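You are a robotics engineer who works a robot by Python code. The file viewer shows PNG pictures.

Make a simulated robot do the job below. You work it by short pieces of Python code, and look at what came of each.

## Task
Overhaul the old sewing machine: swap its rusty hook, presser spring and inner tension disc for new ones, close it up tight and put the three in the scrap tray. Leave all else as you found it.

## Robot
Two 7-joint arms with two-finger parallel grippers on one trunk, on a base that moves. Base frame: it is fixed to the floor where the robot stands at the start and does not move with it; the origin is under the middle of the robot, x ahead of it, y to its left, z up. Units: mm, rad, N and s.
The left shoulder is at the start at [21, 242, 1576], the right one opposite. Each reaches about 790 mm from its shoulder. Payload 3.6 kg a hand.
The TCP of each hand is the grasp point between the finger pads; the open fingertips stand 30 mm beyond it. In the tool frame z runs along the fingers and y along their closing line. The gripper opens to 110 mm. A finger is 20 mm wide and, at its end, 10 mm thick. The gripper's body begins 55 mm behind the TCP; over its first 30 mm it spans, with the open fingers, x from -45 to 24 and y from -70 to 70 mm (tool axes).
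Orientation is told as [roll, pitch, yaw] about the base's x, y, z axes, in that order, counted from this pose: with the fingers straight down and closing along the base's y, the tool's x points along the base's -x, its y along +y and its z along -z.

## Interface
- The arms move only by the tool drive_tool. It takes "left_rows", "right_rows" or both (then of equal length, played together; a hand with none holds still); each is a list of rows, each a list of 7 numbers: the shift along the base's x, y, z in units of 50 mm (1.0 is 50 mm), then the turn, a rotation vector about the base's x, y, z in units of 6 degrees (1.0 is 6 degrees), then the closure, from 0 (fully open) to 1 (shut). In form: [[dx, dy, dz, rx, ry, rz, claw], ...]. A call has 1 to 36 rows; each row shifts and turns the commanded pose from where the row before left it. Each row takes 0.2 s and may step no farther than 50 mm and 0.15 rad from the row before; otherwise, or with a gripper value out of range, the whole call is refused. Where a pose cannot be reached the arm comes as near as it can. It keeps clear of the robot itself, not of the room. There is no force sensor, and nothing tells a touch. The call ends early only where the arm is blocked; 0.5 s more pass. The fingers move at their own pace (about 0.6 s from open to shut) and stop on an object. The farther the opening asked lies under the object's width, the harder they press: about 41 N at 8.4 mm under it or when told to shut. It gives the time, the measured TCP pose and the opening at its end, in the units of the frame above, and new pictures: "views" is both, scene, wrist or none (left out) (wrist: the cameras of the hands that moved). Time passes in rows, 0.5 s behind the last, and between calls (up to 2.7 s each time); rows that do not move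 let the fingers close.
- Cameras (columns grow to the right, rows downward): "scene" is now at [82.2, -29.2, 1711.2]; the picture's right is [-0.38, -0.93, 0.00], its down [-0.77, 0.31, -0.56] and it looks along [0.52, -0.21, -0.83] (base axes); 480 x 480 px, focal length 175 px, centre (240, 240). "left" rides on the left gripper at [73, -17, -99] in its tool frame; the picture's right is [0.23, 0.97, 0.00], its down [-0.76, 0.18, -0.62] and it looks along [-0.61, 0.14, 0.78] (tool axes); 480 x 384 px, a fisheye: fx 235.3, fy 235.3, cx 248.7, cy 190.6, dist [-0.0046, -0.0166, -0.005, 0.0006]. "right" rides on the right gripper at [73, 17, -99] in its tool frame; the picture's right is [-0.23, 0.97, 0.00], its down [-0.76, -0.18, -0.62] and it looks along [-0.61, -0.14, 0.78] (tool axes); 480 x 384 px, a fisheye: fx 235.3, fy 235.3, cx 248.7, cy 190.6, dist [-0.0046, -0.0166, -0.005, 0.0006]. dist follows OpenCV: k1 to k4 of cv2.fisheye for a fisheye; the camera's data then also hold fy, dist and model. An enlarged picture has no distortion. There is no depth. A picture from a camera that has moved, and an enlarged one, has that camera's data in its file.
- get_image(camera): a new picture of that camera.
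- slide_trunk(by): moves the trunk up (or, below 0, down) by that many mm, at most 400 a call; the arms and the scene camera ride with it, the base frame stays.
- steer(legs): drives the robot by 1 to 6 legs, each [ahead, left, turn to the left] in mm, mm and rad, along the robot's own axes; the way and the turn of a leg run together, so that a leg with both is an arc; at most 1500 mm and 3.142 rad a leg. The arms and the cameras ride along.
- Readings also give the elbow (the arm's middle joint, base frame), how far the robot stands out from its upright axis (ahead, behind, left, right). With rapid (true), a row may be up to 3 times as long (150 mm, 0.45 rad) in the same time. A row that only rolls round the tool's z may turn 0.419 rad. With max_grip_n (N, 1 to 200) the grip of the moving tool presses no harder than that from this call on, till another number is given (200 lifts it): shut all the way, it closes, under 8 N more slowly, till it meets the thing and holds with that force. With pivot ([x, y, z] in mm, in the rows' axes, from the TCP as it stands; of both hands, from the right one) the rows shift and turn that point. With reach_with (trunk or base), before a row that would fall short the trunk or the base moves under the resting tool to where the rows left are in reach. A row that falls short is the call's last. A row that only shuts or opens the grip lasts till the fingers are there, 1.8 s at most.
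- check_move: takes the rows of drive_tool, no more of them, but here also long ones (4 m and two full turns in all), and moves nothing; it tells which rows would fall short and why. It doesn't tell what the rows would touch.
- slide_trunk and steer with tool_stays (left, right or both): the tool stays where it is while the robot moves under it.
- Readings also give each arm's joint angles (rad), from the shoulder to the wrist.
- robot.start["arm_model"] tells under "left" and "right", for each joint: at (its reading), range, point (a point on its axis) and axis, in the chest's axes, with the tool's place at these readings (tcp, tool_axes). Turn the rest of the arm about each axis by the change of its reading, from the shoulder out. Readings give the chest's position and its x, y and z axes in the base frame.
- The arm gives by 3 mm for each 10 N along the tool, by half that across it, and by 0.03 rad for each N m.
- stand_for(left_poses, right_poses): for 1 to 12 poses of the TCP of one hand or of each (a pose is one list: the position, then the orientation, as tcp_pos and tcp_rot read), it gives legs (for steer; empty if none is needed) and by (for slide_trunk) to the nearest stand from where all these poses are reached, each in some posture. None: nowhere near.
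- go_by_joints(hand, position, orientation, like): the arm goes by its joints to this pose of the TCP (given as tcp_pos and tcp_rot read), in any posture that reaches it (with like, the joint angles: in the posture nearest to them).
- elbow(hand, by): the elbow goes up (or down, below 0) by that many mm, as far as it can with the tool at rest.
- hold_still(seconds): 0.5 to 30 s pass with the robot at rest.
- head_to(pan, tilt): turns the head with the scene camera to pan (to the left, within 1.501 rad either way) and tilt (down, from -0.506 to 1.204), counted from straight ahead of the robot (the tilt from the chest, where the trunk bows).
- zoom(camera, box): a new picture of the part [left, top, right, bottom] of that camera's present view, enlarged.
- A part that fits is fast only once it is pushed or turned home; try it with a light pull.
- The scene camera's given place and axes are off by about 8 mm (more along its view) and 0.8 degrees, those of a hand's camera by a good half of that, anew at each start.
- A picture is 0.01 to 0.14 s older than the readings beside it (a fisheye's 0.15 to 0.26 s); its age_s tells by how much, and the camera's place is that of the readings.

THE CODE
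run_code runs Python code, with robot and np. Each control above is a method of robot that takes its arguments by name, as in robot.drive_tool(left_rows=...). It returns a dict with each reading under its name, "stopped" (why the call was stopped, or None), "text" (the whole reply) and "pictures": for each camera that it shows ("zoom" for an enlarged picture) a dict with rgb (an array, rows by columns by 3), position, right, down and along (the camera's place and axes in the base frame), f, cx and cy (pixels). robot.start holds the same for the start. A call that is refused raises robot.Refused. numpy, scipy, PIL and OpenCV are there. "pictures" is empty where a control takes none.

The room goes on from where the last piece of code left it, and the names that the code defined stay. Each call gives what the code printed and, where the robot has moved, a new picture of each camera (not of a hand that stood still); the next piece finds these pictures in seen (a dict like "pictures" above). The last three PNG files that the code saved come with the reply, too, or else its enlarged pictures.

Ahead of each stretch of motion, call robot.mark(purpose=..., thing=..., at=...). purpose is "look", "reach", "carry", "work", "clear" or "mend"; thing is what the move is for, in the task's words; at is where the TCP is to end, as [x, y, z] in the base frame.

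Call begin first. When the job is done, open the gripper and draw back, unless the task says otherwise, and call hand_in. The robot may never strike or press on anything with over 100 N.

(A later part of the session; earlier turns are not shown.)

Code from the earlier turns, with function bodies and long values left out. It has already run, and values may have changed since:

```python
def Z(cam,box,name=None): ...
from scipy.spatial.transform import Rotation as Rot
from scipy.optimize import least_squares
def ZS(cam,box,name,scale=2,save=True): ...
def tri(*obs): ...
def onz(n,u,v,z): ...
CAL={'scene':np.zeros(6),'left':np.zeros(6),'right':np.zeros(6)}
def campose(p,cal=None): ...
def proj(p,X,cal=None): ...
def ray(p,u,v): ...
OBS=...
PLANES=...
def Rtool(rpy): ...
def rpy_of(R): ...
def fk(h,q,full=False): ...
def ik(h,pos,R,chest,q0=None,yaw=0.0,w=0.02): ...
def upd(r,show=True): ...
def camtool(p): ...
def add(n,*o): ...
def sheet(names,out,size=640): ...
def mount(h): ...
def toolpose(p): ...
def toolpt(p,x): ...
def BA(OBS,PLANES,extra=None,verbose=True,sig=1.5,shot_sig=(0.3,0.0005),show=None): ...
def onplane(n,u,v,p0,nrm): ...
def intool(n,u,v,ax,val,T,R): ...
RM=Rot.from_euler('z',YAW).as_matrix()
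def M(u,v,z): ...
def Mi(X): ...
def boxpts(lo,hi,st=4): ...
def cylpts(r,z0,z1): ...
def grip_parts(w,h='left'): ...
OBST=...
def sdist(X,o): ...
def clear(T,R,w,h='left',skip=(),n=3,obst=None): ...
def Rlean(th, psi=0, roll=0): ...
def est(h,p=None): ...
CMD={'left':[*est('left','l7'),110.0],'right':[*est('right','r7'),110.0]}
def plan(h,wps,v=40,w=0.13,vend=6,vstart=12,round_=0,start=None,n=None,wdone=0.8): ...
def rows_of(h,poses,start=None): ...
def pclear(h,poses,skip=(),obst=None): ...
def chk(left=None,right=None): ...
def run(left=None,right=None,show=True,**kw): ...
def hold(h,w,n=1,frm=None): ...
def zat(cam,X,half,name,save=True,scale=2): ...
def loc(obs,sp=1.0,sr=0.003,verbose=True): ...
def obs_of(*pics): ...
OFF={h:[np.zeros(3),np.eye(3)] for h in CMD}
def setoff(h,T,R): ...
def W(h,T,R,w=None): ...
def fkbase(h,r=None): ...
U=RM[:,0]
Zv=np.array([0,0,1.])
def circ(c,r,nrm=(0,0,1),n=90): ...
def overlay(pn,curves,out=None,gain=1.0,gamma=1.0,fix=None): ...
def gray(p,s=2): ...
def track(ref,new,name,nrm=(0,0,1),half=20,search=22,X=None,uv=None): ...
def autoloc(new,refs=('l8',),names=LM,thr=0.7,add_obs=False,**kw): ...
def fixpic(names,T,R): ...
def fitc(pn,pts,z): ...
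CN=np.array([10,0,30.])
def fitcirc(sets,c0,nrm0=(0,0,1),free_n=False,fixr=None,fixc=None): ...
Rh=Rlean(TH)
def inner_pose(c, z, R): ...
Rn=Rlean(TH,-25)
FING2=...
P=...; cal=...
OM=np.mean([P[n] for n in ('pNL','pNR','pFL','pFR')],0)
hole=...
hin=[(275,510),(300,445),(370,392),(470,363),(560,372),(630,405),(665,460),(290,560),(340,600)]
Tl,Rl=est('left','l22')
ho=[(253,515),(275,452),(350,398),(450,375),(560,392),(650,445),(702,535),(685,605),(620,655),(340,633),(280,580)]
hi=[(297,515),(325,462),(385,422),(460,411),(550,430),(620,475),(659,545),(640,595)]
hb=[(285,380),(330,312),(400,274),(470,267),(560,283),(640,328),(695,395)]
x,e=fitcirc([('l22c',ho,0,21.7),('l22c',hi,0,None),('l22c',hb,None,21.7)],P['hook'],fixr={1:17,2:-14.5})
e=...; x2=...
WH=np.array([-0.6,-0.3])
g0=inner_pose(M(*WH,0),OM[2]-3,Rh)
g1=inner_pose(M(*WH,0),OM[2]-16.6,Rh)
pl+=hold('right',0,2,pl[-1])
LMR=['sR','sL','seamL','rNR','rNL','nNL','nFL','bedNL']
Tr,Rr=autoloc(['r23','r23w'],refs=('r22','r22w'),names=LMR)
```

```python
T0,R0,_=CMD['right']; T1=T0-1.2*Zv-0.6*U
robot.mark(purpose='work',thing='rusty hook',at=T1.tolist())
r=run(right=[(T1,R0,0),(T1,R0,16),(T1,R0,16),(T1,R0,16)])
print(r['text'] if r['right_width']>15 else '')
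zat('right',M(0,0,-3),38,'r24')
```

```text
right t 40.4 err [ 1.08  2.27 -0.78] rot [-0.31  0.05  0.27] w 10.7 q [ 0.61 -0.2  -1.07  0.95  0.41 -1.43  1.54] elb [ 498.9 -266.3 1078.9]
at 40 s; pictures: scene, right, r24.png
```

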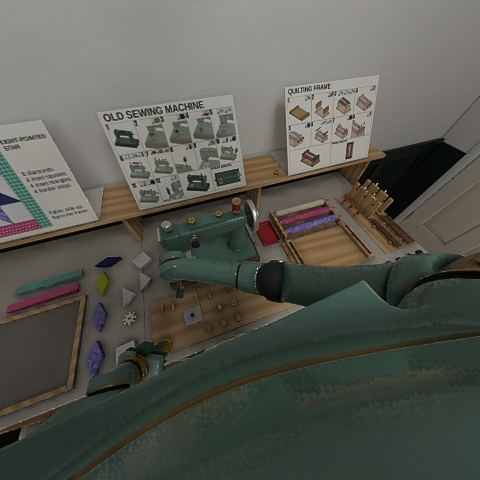

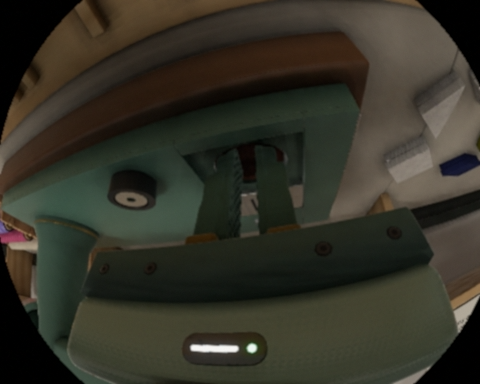

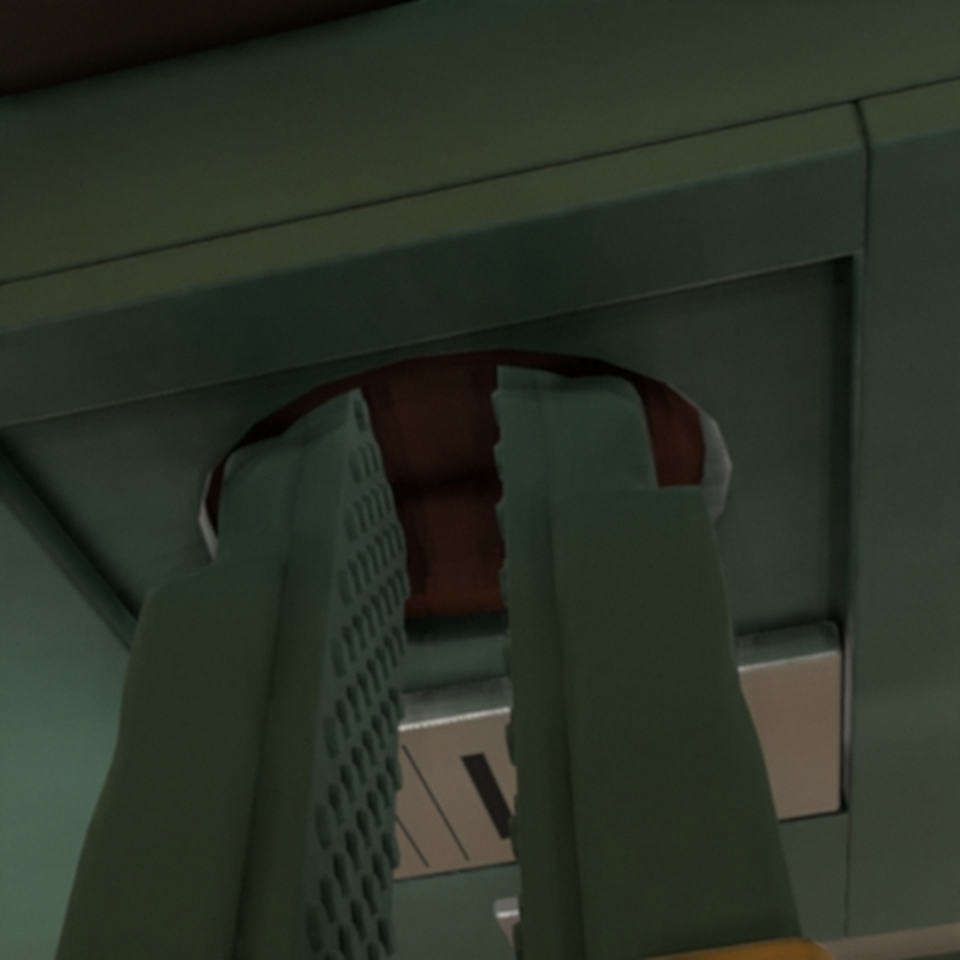

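```python
T0,R0,_=CMD['right']
robot.mark(purpose='carry',thing='rusty hook',at=(T0+27*Zv).tolist())
pl=plan('right',[(T0+27*Zv,R0,16)],v=5,vend=5,vstart=3); pl+=[(pl[-1][0]+0.01*k*Zv,R0,16) for k in (1,2)]
print(pclear('right',[(a+OFF['right'][0],b,c) for a,b,c in pl],skip=('bed','wood')))
r=run(right=pl)
zat('right',M(0,0,2),42,'r25')
```

```text
(7.6, 'box', 'head', 0)
right t 42.1 err [ 0.88  2.27 -2.  ] rot [-0.31  0.05  0.27] w 10.8 q [ 0.61 -0.18 -1.06  1.07  0.47 -1.56  1.57] elb [ 506.6 -277.  1073.4]
at 42 s; pictures: scene, right, r25.png
```

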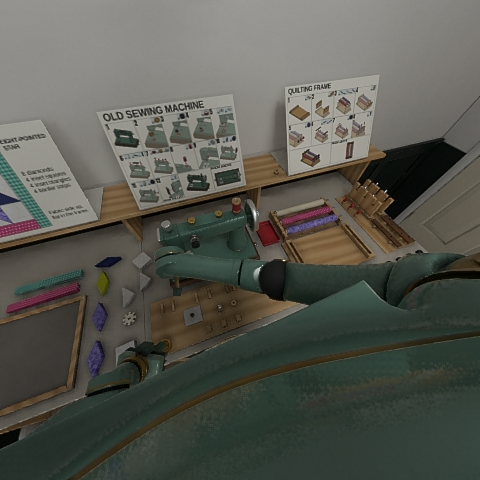

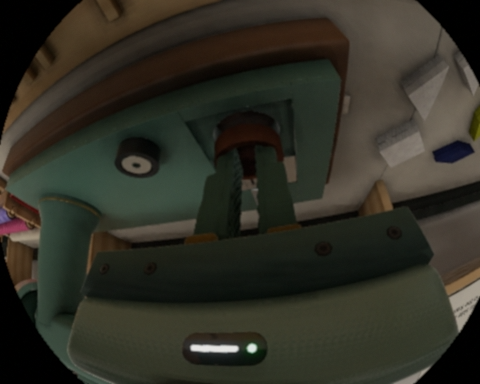

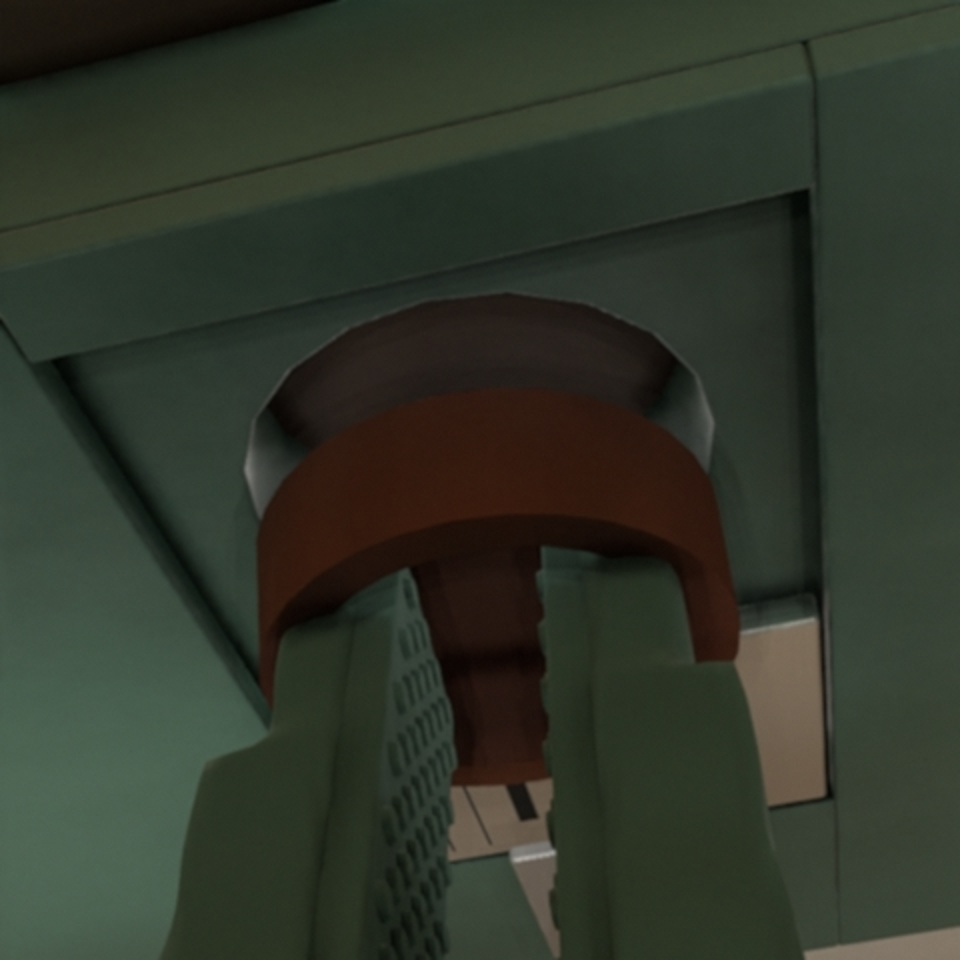

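```python
TR={'NR':tri(('t3',577,283),('r6',428,308)),'NL':tri(('t3',368,347),('r6',742,257)),'FR':tri(('t3',442,47),('r6',499,710))}
for k,v in TR.items(): print(k,Mi(v[0]),v[1])
print('tray foot NR',Mi(tri(('t3',570,320),('r6',440,275))[0]),'bracket',Mi(tri(('t3',256,350),('r6',868,313),('r3',359,360))[0]))
print('wheel knob',Mi(tri(('bb3',232,885),('r4',168,913))[0]))
tc=Mi((TR['NL'][0]+TR['FR'][0])/2); print('centre',tc)
print('table',Mi(tri(('l22',925,150),('l10h',803,747))[0]) if 0 else '')
zat('scene',M(*tc),75,'stray')
```

```text
NR [  17.85 -432.49  -39.11] [0.4, 0.4]
NL [  18.92 -351.48  -42.77] [1.0, 1.0]
FR [ 143.64 -432.2   -39.75] [0.5, 0.5]
tray foot NR [  14.84 -429.45  -54.56] bracket [  44.97 -317.94  -59.35]
wheel knob [  36.34 -318.5   159.61]
centre [  81.28 -391.84  -41.26]
table
at 42 s; pictures: stray.png
```

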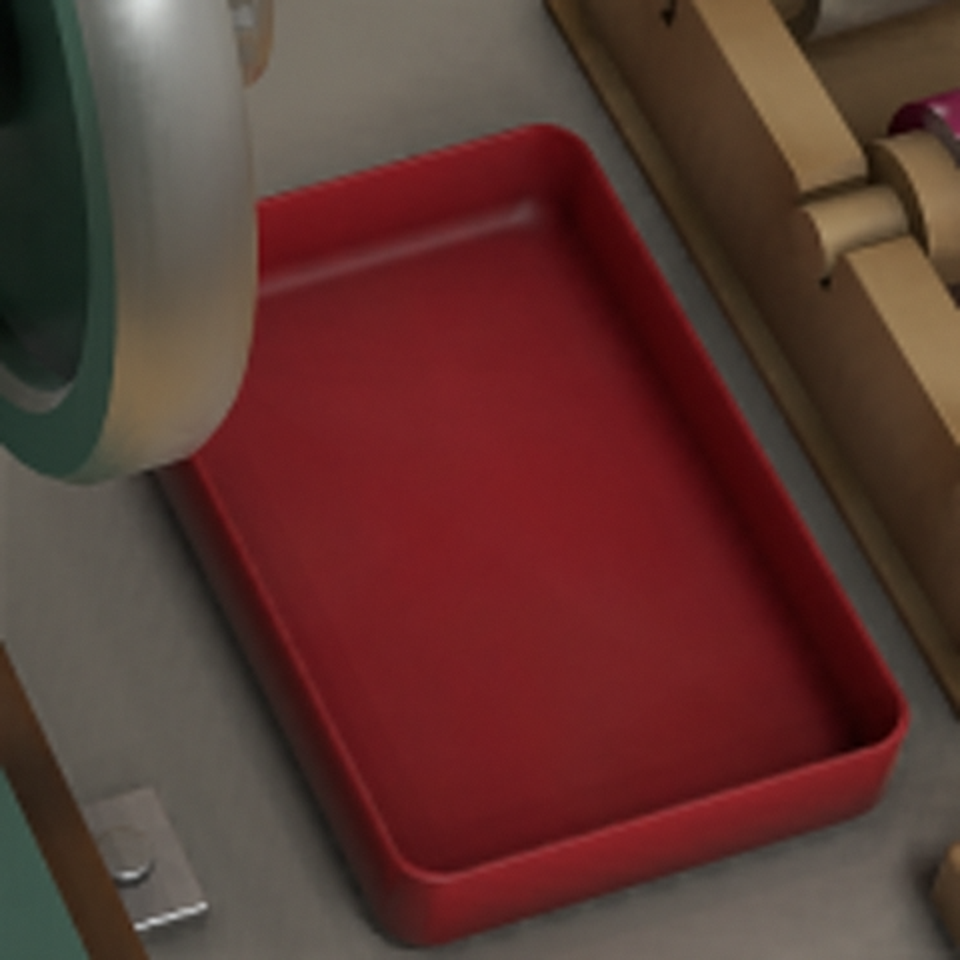

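```python
OBST['wheel']=('b',[-12,-326,100],[100,-280,214]); OBST['rolls']=('b',[15,-800,-60],[190,-452,5]); OBST['case']=('cz',-17,-73,0,12.5,16)
OFF['right']=[np.array([0,1.5,-2.5]),np.eye(3)]
def ip(u,v,z,R): return inner_pose(M(u,v,0),OM[2]+z,R)
plR=plan('right',[W('right',ip(-25,-2,24,Rh),Rh,16),W('right',ip(-72,-60,30,Rh),Rh,16),W('right',ip(-60,-340,25,Rh),Rh,16),W('right',ip(40,-392,0,Rh),Rh,16),W('right',ip(108,-392,-18,Rh),Rh,16),W('right',ip(110,-392,-47,Rh),Rh,16)],round_=14,v=40,vstart=6)
print(len(plR),pclear('right',plR,skip=('bed',)),chk(right=plR))
hk=np.array([525.0,87.6,778.0])
T0,R0,_=CMD['left']; Tl,Rl=est('left','l22')
dL=inner_pose(hk,hk[2]+1.5,Rl)-Tl; print(dL)
plL=[(T0,R0,0)]*(len(plR)-4)+plan('left',[(T0+dL,R0,0)],v=5,n=4)
plL+=[(plL[-1][0]+0.01*k*Zv,R0,0) for k in (1,2)]; plR+=[(plR[-1][0]+0.01*k*Zv,plR[-1][1],16) for k in (1,2)]
robot.mark(purpose='carry',thing='rusty hook',at=ip(110,-392,-55,Rh).tolist())
r=run(left=plL,right=plR)
zat('right',M(95,-392,-48),75,'r26'); zat('left',hk,42,'l26'); zat('scene',M(0,0,-5),45,'s26')
```

```text
19 (2.1, 'hous', 'wheel', 12) every row is in reach
[  1.66  -0.63 -12.53]
left t 46.6 err [2.02 1.28 0.77] rot [ 0.29 -0.2  -0.21] w 0.0 q [ 0.01  0.93 -1.11  2.05  0.26 -1.    1.11] elb [ 330.3  361.2 1117.9]
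right t 46.6 err [-0.48  1.63 -1.49] rot [-0.15  0.03  0.2 ] w 11.5 q [ 0.62  0.51 -0.81  0.97  0.86 -0.93  0.67] elb [ 502.  -490.1 1098.4]
at 47 s; pictures: scene, right, left, r26.png, l26.png, s26.png
```

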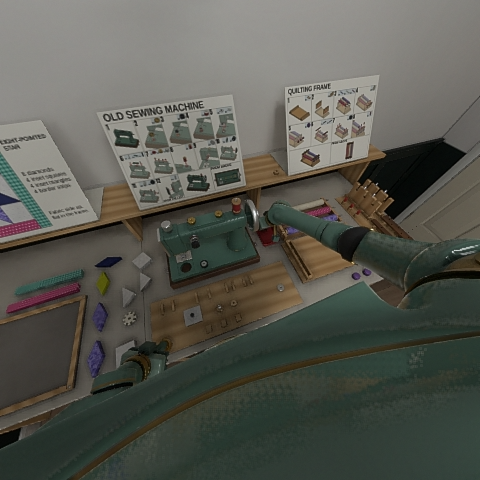

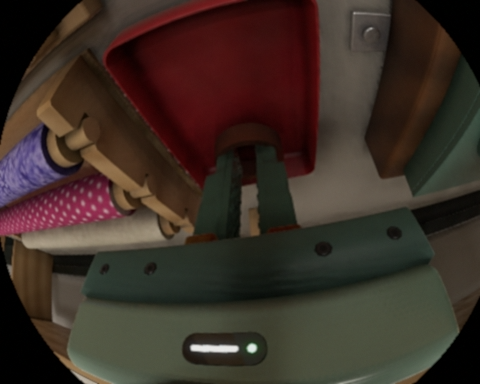

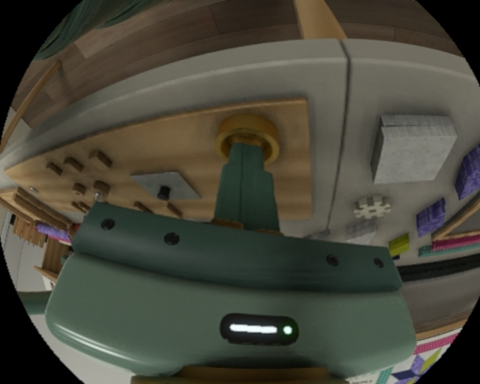

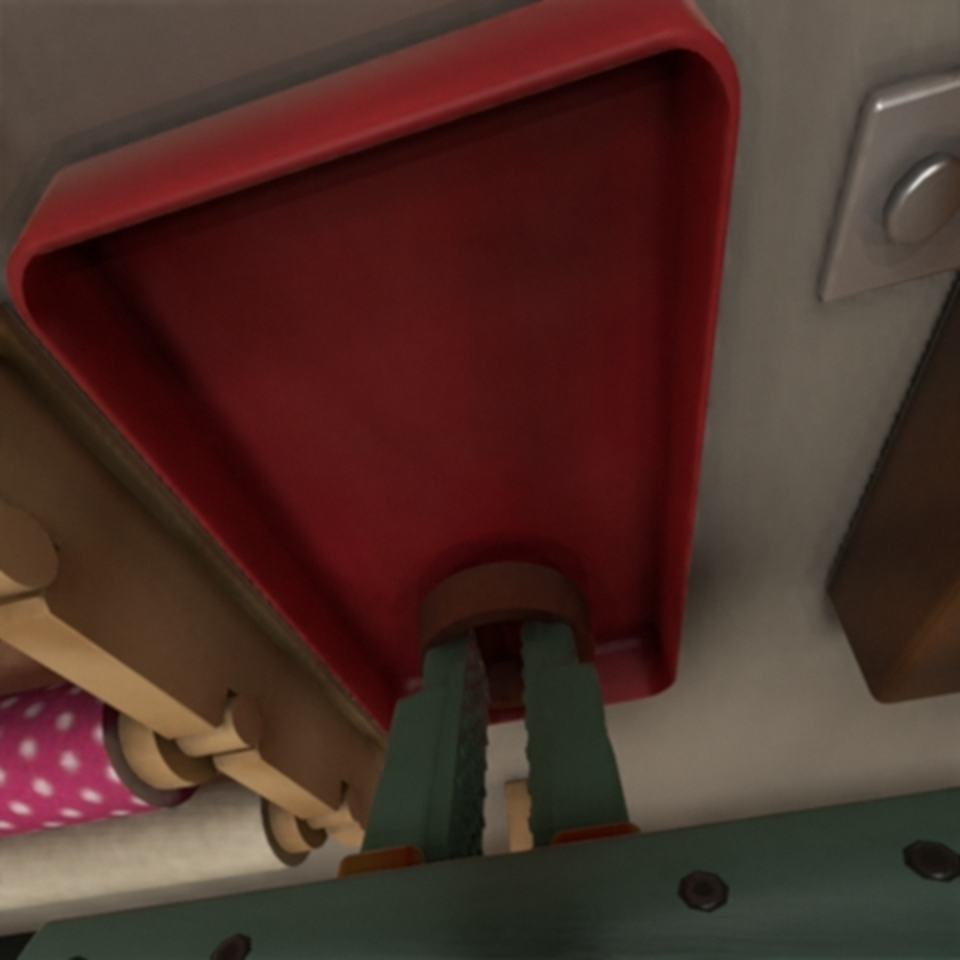

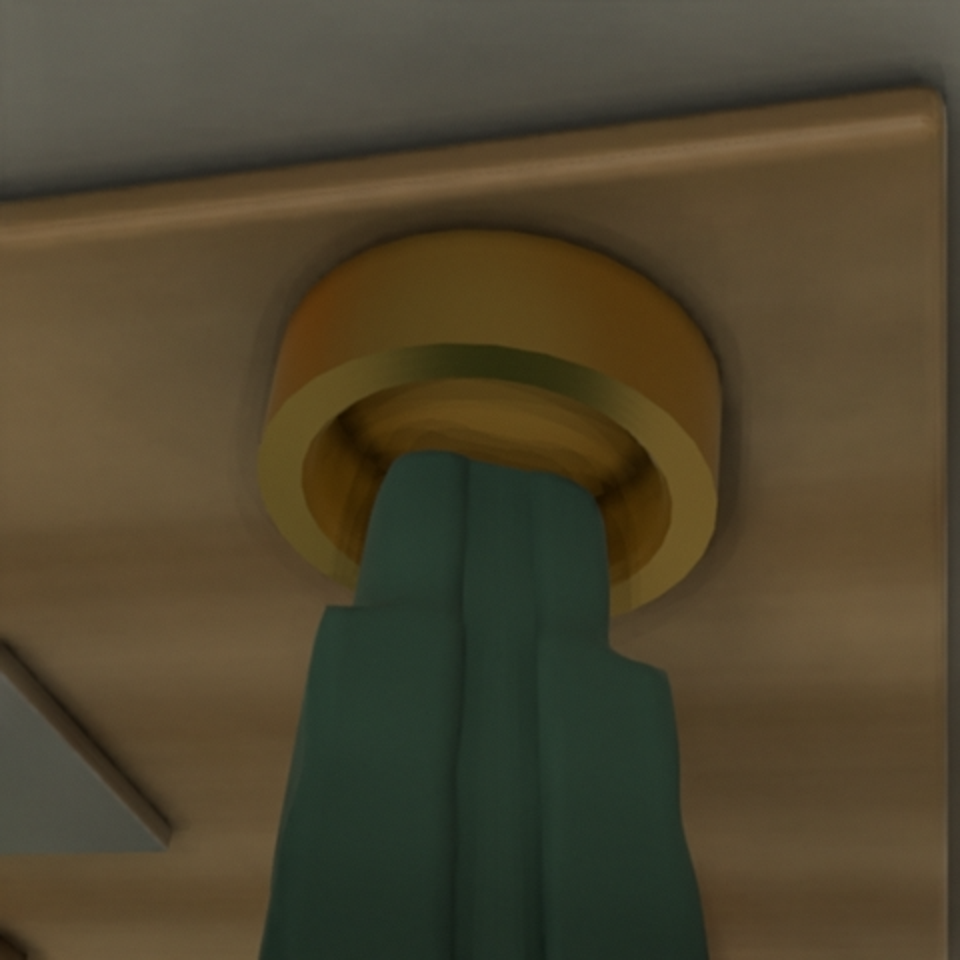

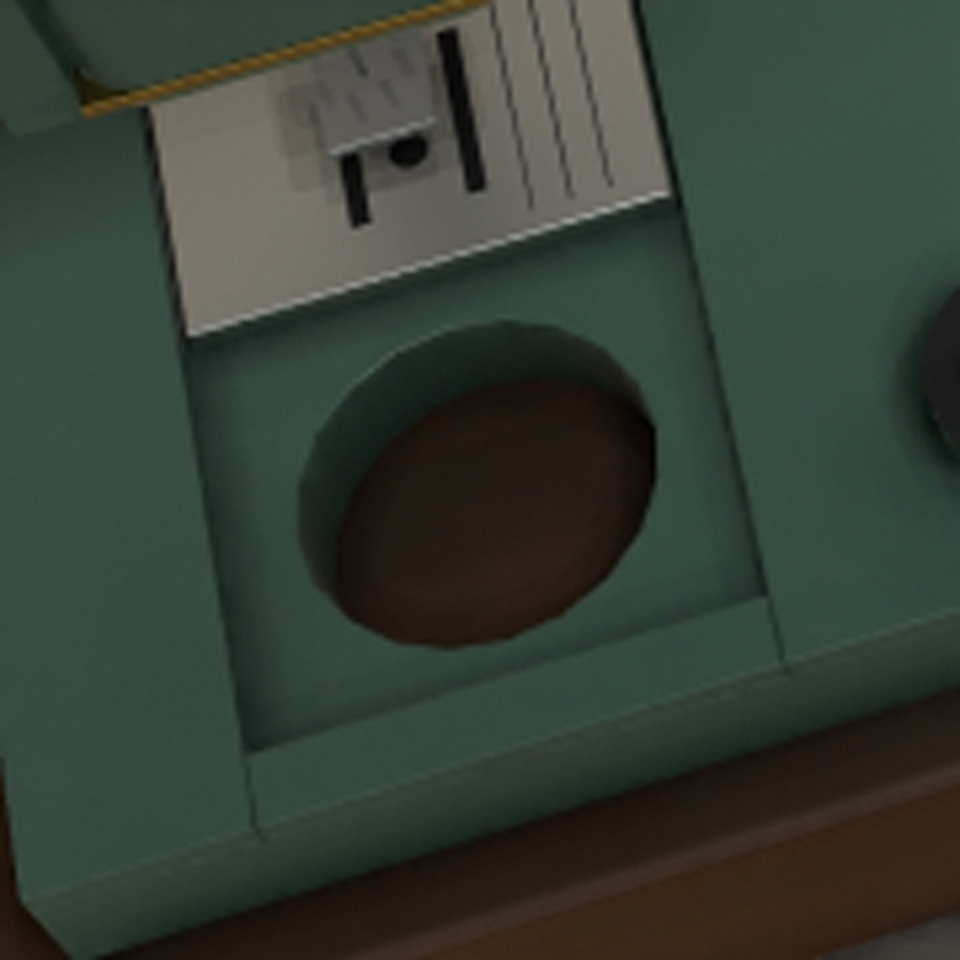

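```python
for a,b in [((877,96),(205,908)),((822,300),(150,788)),((930,197),(125,856))]:
    X,e=tri(('r26',*a),('stray',*b)); print(Mi(X),e)
X,e=tri(('r26',20,262),('stray',905,728)); print('rim NR',Mi(X),e); X,e=tri(('r26',62,165),('stray',878,803)); print('foot NR',Mi(X),e)
T,R=est('right','r26'); print('corner',Mi(T+R@CN))
Tl,Rl=est('left','l26'); fixpic(['l26'],Tl,Rl)
ho2=[(258,470),(280,415),(350,363),(460,343),(570,362),(660,415),(717,500),(700,562),(640,607),(330,578),(280,530)]
hi2=[(302,470),(325,425),(390,387),(470,378),(560,398),(630,440),(671,505),(655,555),(320,520)]
hb2=[(285,335),(330,277),(400,239),(475,229),(570,246),(655,295),(712,362)]
for ro in (21.4,21.7,22.0):
    x,e=fitcirc([('l26c',ho2,0,ro),('l26c',hi2,0,None),('l26c',hb2,None,ro)],hk,fixr={1:17,2:-14.5})
    T22,R22=toolpose('l22c'); x0,e0=fitcirc([('l22c',ho,0,ro),('l22c',hi,0,None),('l22c',hb,None,ro)],hk,fixr={1:17,2:-14.5})
    f=Rl[:,2]*[1,1,0]; f/=np.linalg.norm(f); B=np.array([f,np.cross(Zv,f),Zv])
    print(ro,'corner rel hook',B@(Tl+Rl@CN-x[:3]),'before',B@(T22+R22@CN-x0[:3]),x[7:],e,'cmd step',B@dL)
```

```text
[  30.77 -326.48  -57.61] [0.3, 0.3]
[  54.45 -326.87  -57.95] [0.1, 0.1]
[  41.59 -317.35  -53.74] [0.0, 0.0]
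rim NR [  16.06 -432.46  -41.15] [1.0, 1.0]
foot NR [  12.98 -428.61  -55.4 ] [1.3, 1.3]
corner [ 102.41 -392.53  -46.24]
21.4 corner rel hook [-5.86  0.06 -0.75] before [-7.74 -0.35 12.58] [ 17.3  -12.82] 2.1278993616265334 cmd step [  1.76   0.23 -12.53]
21.7 corner rel hook [-7.59 -0.15  0.57] before [-9.51 -0.57 14.08] [ 17.54 -13.  ] 2.1278990743491955 cmd step [  1.76   0.23 -12.53]
22.0 corner rel hook [-9.33 -0.37  1.89] before [-11.27  -0.79  15.58] [ 17.79 -13.18] 2.127898911049069 cmd step [  1.76   0.23 -12.53]
at 47 s; pictures: none, as the robot has not moved
```

```python
T0,R0,_=CMD['left']; T1=T0-9.6*Zv-0.3*f
plL=plan('left',[(T1,R0,0)],v=4,vend=3,vstart=4,n=3); plL+=[(T1+0.01*Zv,R0,0),(T1,R0,16)]
T0,R0,_=CMD['right']; T2=T0-7.3*Zv
plR=plan('right',[(T2,R0,16)],v=4,vend=3,vstart=4,n=3); plR+=[(T2+0.01*Zv,R0,16),(T2,R0,3.5)]
robot.mark(purpose='carry',thing='rusty hook into the scrap tray (right hand); grip the new hook (left hand)',at=T2.tolist())
r=run(left=plL,right=plR)
zat('right',M(110,-392,-50),45,'r27'); zat('left',hk,42,'l27')
```

```text
left t 52.7 err [ 0.78 -0.66  0.47] rot [ 0.2  -0.15 -0.26] w 10.9 q [ 0.    0.91 -1.12  2.01  0.24 -0.98  1.11] elb [ 331.8  353.9 1113.5]
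right t 52.7 err [-0.38  0.93 -2.19] rot [-0.37 -0.08  0.22] w 2.6 q [ 0.62  0.49 -0.82  0.93  0.85 -0.9   0.65] elb [ 501.  -485.2 1096.7]
at 53 s; pictures: scene, right, left, r27.png, l27.png
```

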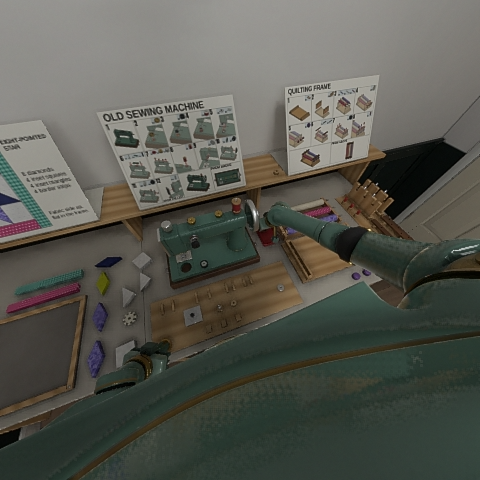

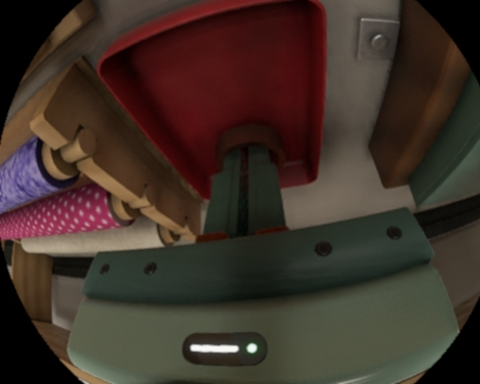

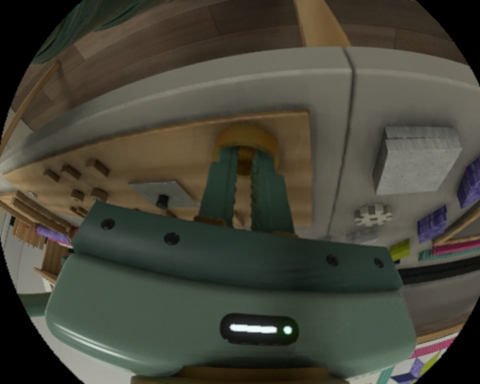

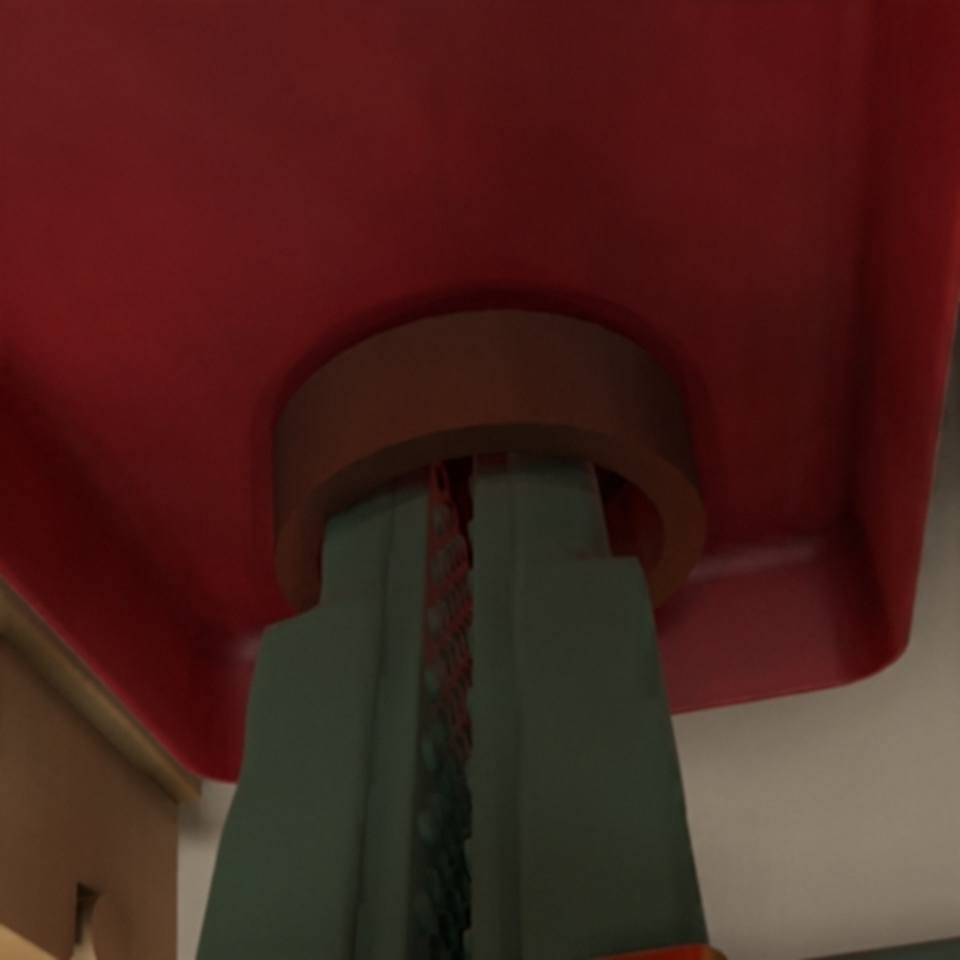

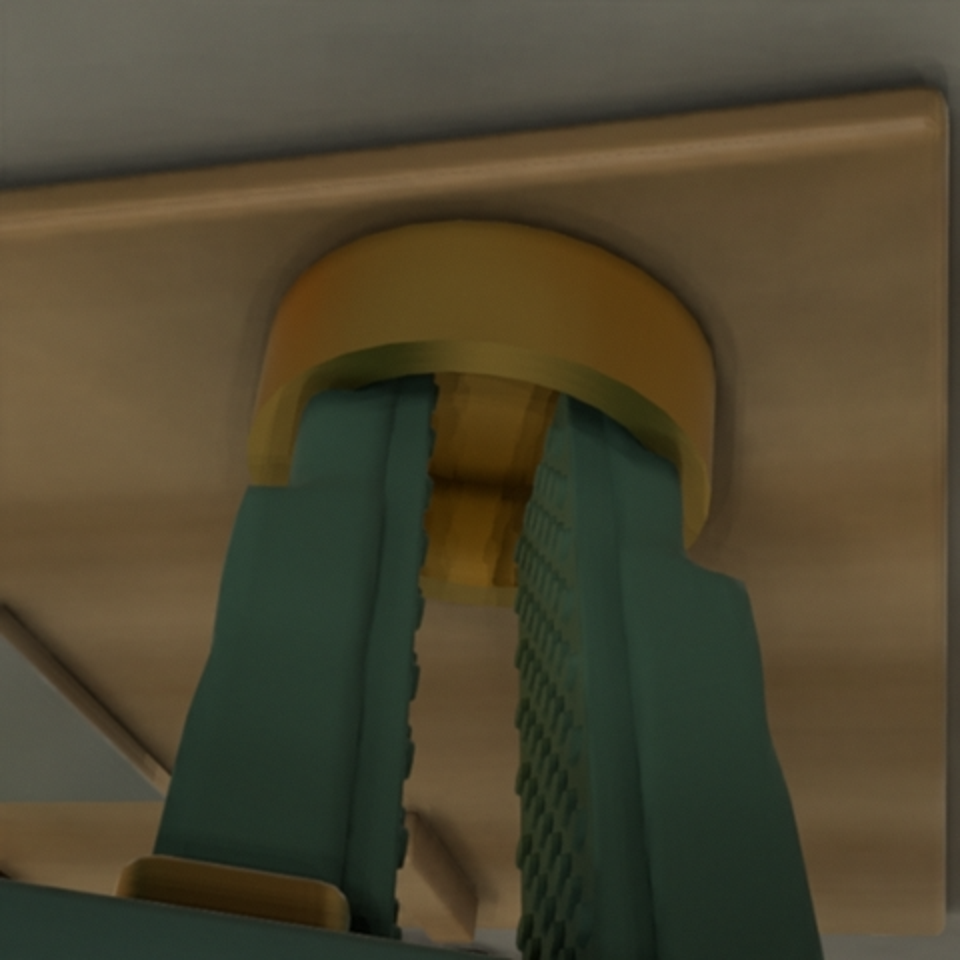

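```python
def act(h,pl): return [(T+OFF[h][0],OFF[h][1]@R,w) for T,R,w in pl]
def still(pl,n=2): return pl+[(pl[-1][0]+0.01*(k%2)*Zv,pl[-1][1],pl[-1][2]) for k in range(1,n+1)]
def pad(a,b):
    N=max(len(a),len(b)); return still(a,N-len(a)),still(b,N-len(b))
OBST['wheel']=('b',[-12,-322,100],[100,-280,214])
OFF['left']=[np.array([0.0,-0.2,-1.2]),Rot.from_rotvec(np.radians([0.2,0,0])).as_matrix()]
T0,R0,_=CMD['right']; Rw=Rlean(40,70)
plR=plan('right',[(T0+22*Zv-5*U,R0,3.5),W('right',ip(40,-396,5,Rh),Rh,20),W('right',ip(-55,-392,35,Rh),Rlean(28,15),30),W('right',M(-78,-205,100),Rw,34)],round_=10,v=40,vstart=8)
T0,R0,_=CMD['left']
plL=plan('left',[(T0+25*Zv,R0,16),W('left',ip(-170,85,14,Rn),Rn,16),W('left',ip(-65,12,26,Rh),Rh,16),W('left',ip(-6,0,18,Rh),Rh,16),W('left',ip(*WH,7,Rh),Rh,16)],round_=9,v=34,vstart=6,vend=4)
plL,plR=pad(still(plL),plR)
print(len(plL),pclear('left',act('left',plL),skip=(('tips','bed'),)),pclear('right',act('right',plR)),chk(left=plL,right=plR))
print([Mi(T+OFF['left'][0]+R@CN).round(0).tolist() for T,R,w in plL])
```

```text
16 (6.8, 'box', 'head', 12) (15.7, 'hous', 'wheel', 1) every row is in reach
[[-248.0, 124.0, -42.0], [-243.0, 122.0, -25.0], [-220.0, 110.0, -10.0], [-194.0, 97.0, 4.0], [-169.0, 82.0, 15.0], [-143.0, 64.0, 18.0], [-118.0, 45.0, 21.0], [-92.0, 27.0, 24.0], [-65.0, 11.0, 25.0], [-39.0, 5.0, 21.0], [-20.0, 1.0, 18.0], [-11.0, -0.0, 11.0], [-7.0, -0.0, 7.0], [-7.0, -0.0, 7.0], [-7.0, -0.0, 7.0], [-7.0, -0.0, 7.0]]
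at 53 s; pictures: scene
```

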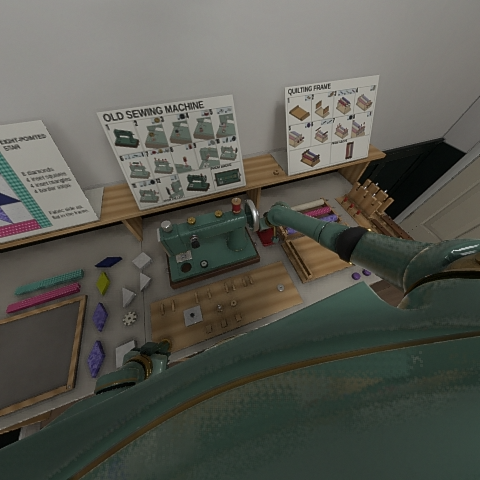

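```python
robot.mark(purpose='carry',thing='new hook',at=ip(*WH,-16.5,Rh).tolist())
r=run(left=plL,right=plR)
zat('left',M(0,0,0),40,'l28'); zat('left',M(8,0,0),62,'l28w',save=False); zat('right',M(0,0,2),45,'r28'); zat('scene',M(100,-392,-50),70,'s28')
LML=['sR','sL','seamL','rNR','rNL','nNL','nFL','bedNL','pFR','nFR']
Tl,Rl=autoloc(['l28','l28w'],refs=('l14','l14w','r22','r22w'),names=LML); print('corner',Mi(Tl+Rl@CN))
```

```text
left t 56.5 err [ 1.51 -1.29 -1.08] rot [ 0.15 -0.04 -0.1 ] w 11.3 q [ 0.5   0.22 -0.96  1.49  0.6  -1.54  1.33] elb [ 475.7  172.6 1052.9]
right t 56.5 err [ 0.89  0.94 -1.26] rot [0.04 0.12 0.34] w 34.3 q [ 0.53  0.87 -1.1   1.92  1.26 -0.84 -0.11] elb [ 445.4 -576.8 1135.4]
[('l28', 'sR', 131, 65), ('l28', 'rNR', 133, 180), ('l28', 'pFR', 125, 634), ('l28w', 'sR', 275, 213), ('l28w', 'sL', 825, 345), ('l28w', 'seamL', 827, 322), ('l28w', 'rNR', 275, 286), ('l28w', 'rNL', 791, 402), ('l28w', 'pFR', 274, 568)]
loc left vs cmd [ 0.35 -1.22 -1.42] [ 0.02 -0.11 -0.15] res [1.1 2.5 1.  1.  2.4 0.6 0.6 2.  2.1] sd [0.18 0.08 0.19]
corner [-7.04 -1.4   6.8 ]
at 57 s; pictures: scene, right, left, l28.png, r28.png, s28.png
```

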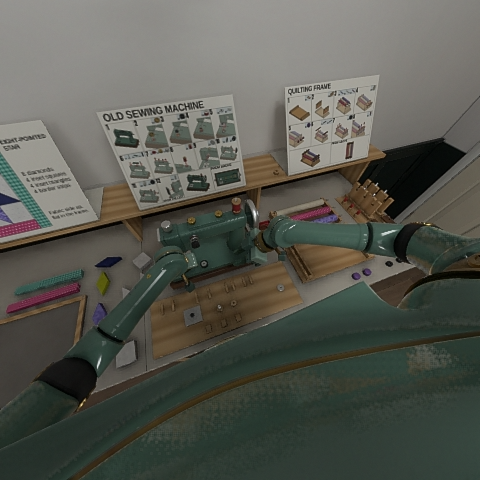

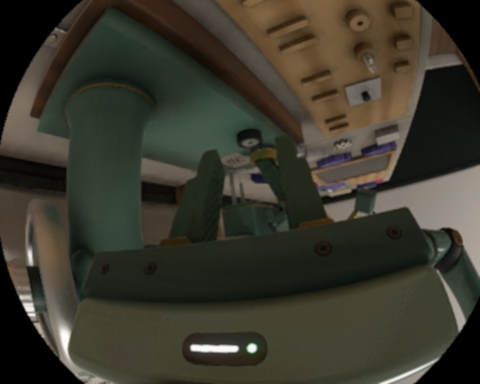

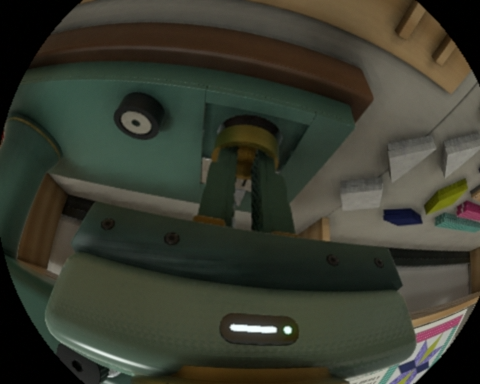

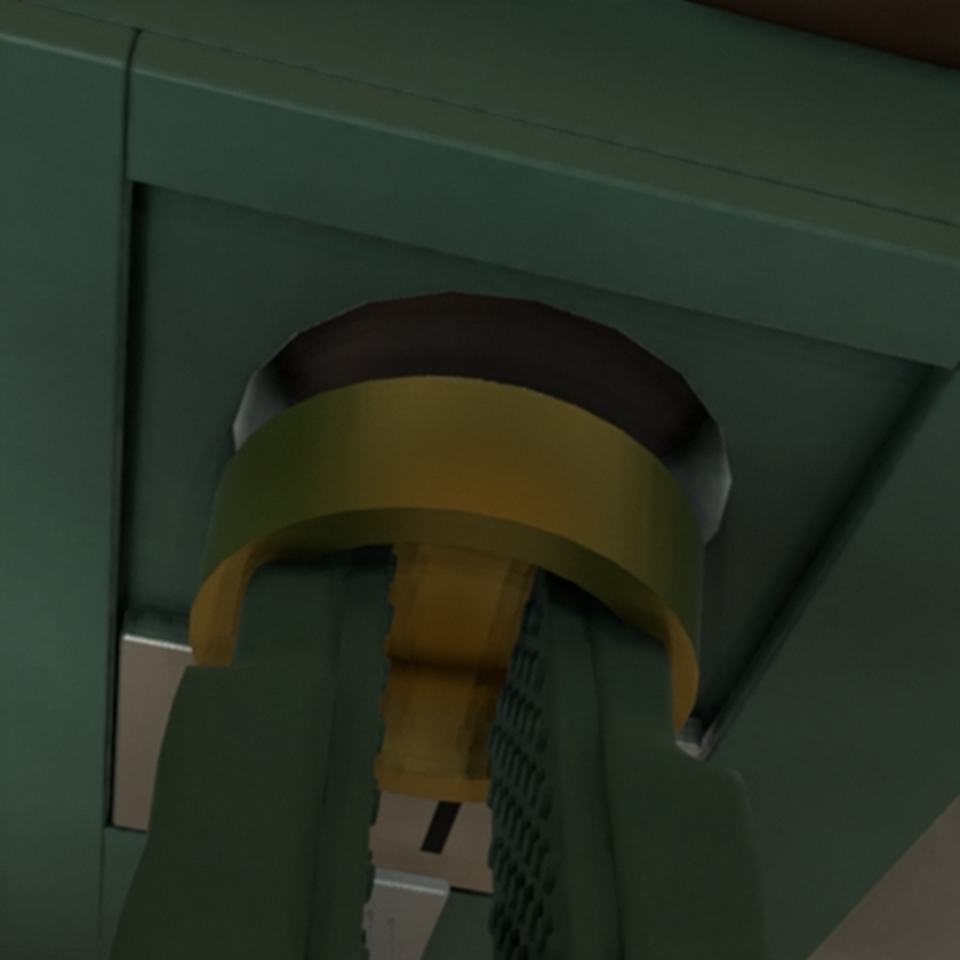

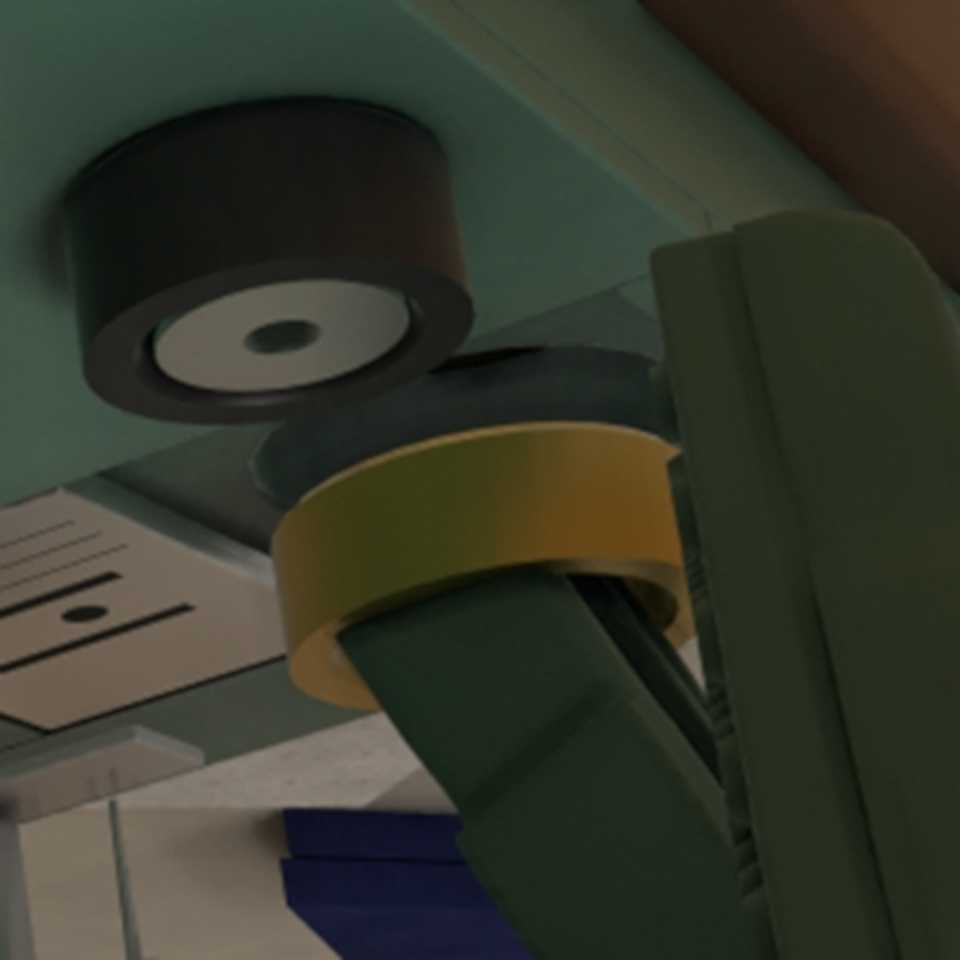

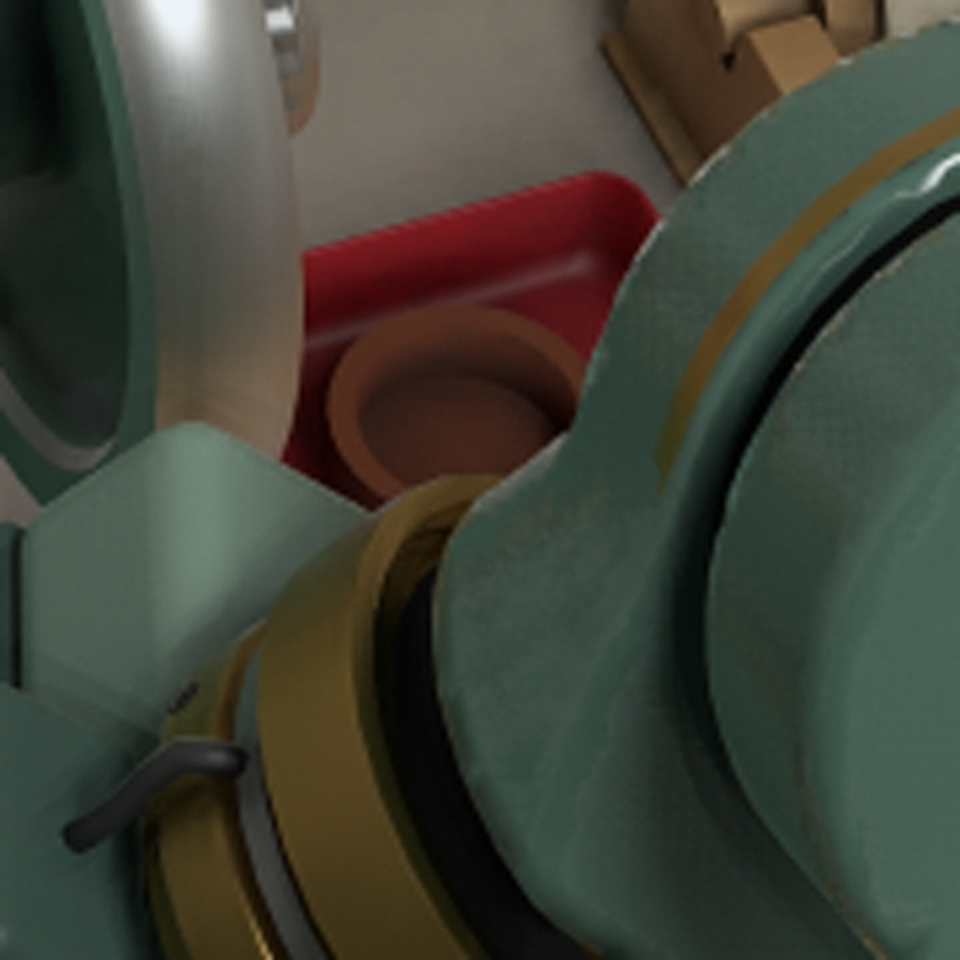

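```python
fixpic(['l28'],Tl,Rl)
o=[('r28','nhole',84,614),('r28','slotRn',118,575),('r28','slotLn',192,607),('r28','pFR',62,487),('r28','sR',713,232),('r28','nFL',48,731),('r28','rNR',647,274)]
Tr,Rr=loc(o,sp=1.2,sr=0.0015); fixpic(['r28'],Tr,Rr)
lb=[(235,455),(290,408),(370,381),(440,376),(520,388),(600,420),(670,470),(700,520)]
lt=[(190,625),(205,585),(260,537),(340,512),(420,507),(510,523),(600,560),(660,605),(695,665),(690,715),(400,797),(470,802)]
rb=[(300,500),(380,456),(470,430),(550,423),(630,432),(675,447)]; rt=[(290,668),(305,635),(370,596),(460,570),(560,558),(650,562),(680,570),(310,695),(370,711)]
wl=[(235,425),(252,375),(296,333),(365,304),(449,292),(538,302),(618,330),(680,373),(718,422),(731,482),(718,528)]
print('well from left',fitc('l28c',wl,-4.2))
def fitcyl(sets,c0,r0,h0,n0=(0,0,1),free_n=True,prior=None):
    """sets: (pic,pts,end) end 0 = top rim, 1 = bottom rim"""
    def res(x):
        n=Rot.from_rotvec(x[3:6]*.01).apply(np.array(n0,float)); out=[]
        for pn,pts,end in sets:
            cv=proj(pn,circ(x[:3]-n*x[7]*end,x[6],n,720))
            for q in np.array(pts,float):
                i=np.argmin(np.linalg.norm(cv-q,axis=1)); t=cv[(i+1)%720]-cv[i-1]; t/=np.linalg.norm(t); d=q-cv[i]; out.append(d[0]*t[1]-d[1]*t[0])
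        out+=list(x[3:6]*(0.05 if free_n else 100))
        if prior: out+=list(prior(x))
        return np.array(out)
    s=least_squares(res,np.concatenate([c0,np.zeros(3),[r0,h0]]),loss='soft_l1',f_scale=2,diff_step=1e-5)
    n=Rot.from_rotvec(s.x[3:6]*.01).apply(np.array(n0,float))
    print('top',Mi(s.x[:3]),'bottom',Mi(s.x[:3]-n*s.x[7]),'axis',np.round(n@RM,4).tolist(),'r',round(s.x[6],2),'h',round(s.x[7],2),'rms',round(float(np.sqrt(np.mean(s.fun**2))),2))
    return s.x[:3],n,s.x[6],s.x[7]
c,n,rr,hh=fitcyl([('l28c',lt,0),('l28c',lb,1),('r28c',rt,0),('r28c',rb,1)],M(0,0,16),21.5,13)
overlay('r28c',[circ(M(*WH,-4.2),22.3),circ(c,rr,n),circ(c-n*hh,rr,n)],gain=1.4,gamma=.7)
overlay('l28c',[circ(M(*WH,-4.2),22.3),circ(c,rr,n),circ(c-n*hh,rr,n)],gain=1.4,gamma=.7)
```

```text
loc right vs cmd [ 4.46  2.52 -2.1 ] [0.03 0.46 0.17] res [ 2.4  3.   3.1  9.2  8.   3.9 29.5] sd [0.68 1.14 0.72]
well from left (array([-0.27, -0.25, 22.5 ]), np.float64(0.13625703412273182))
top [-0.79 -1.48 17.85] bottom [-0.89 -1.33  4.83] axis [0.008, -0.0116, 0.9999] r 21.56 h 13.01 rms 3.17
at 57 s; pictures: r28c_o.png, l28c_o.png
```

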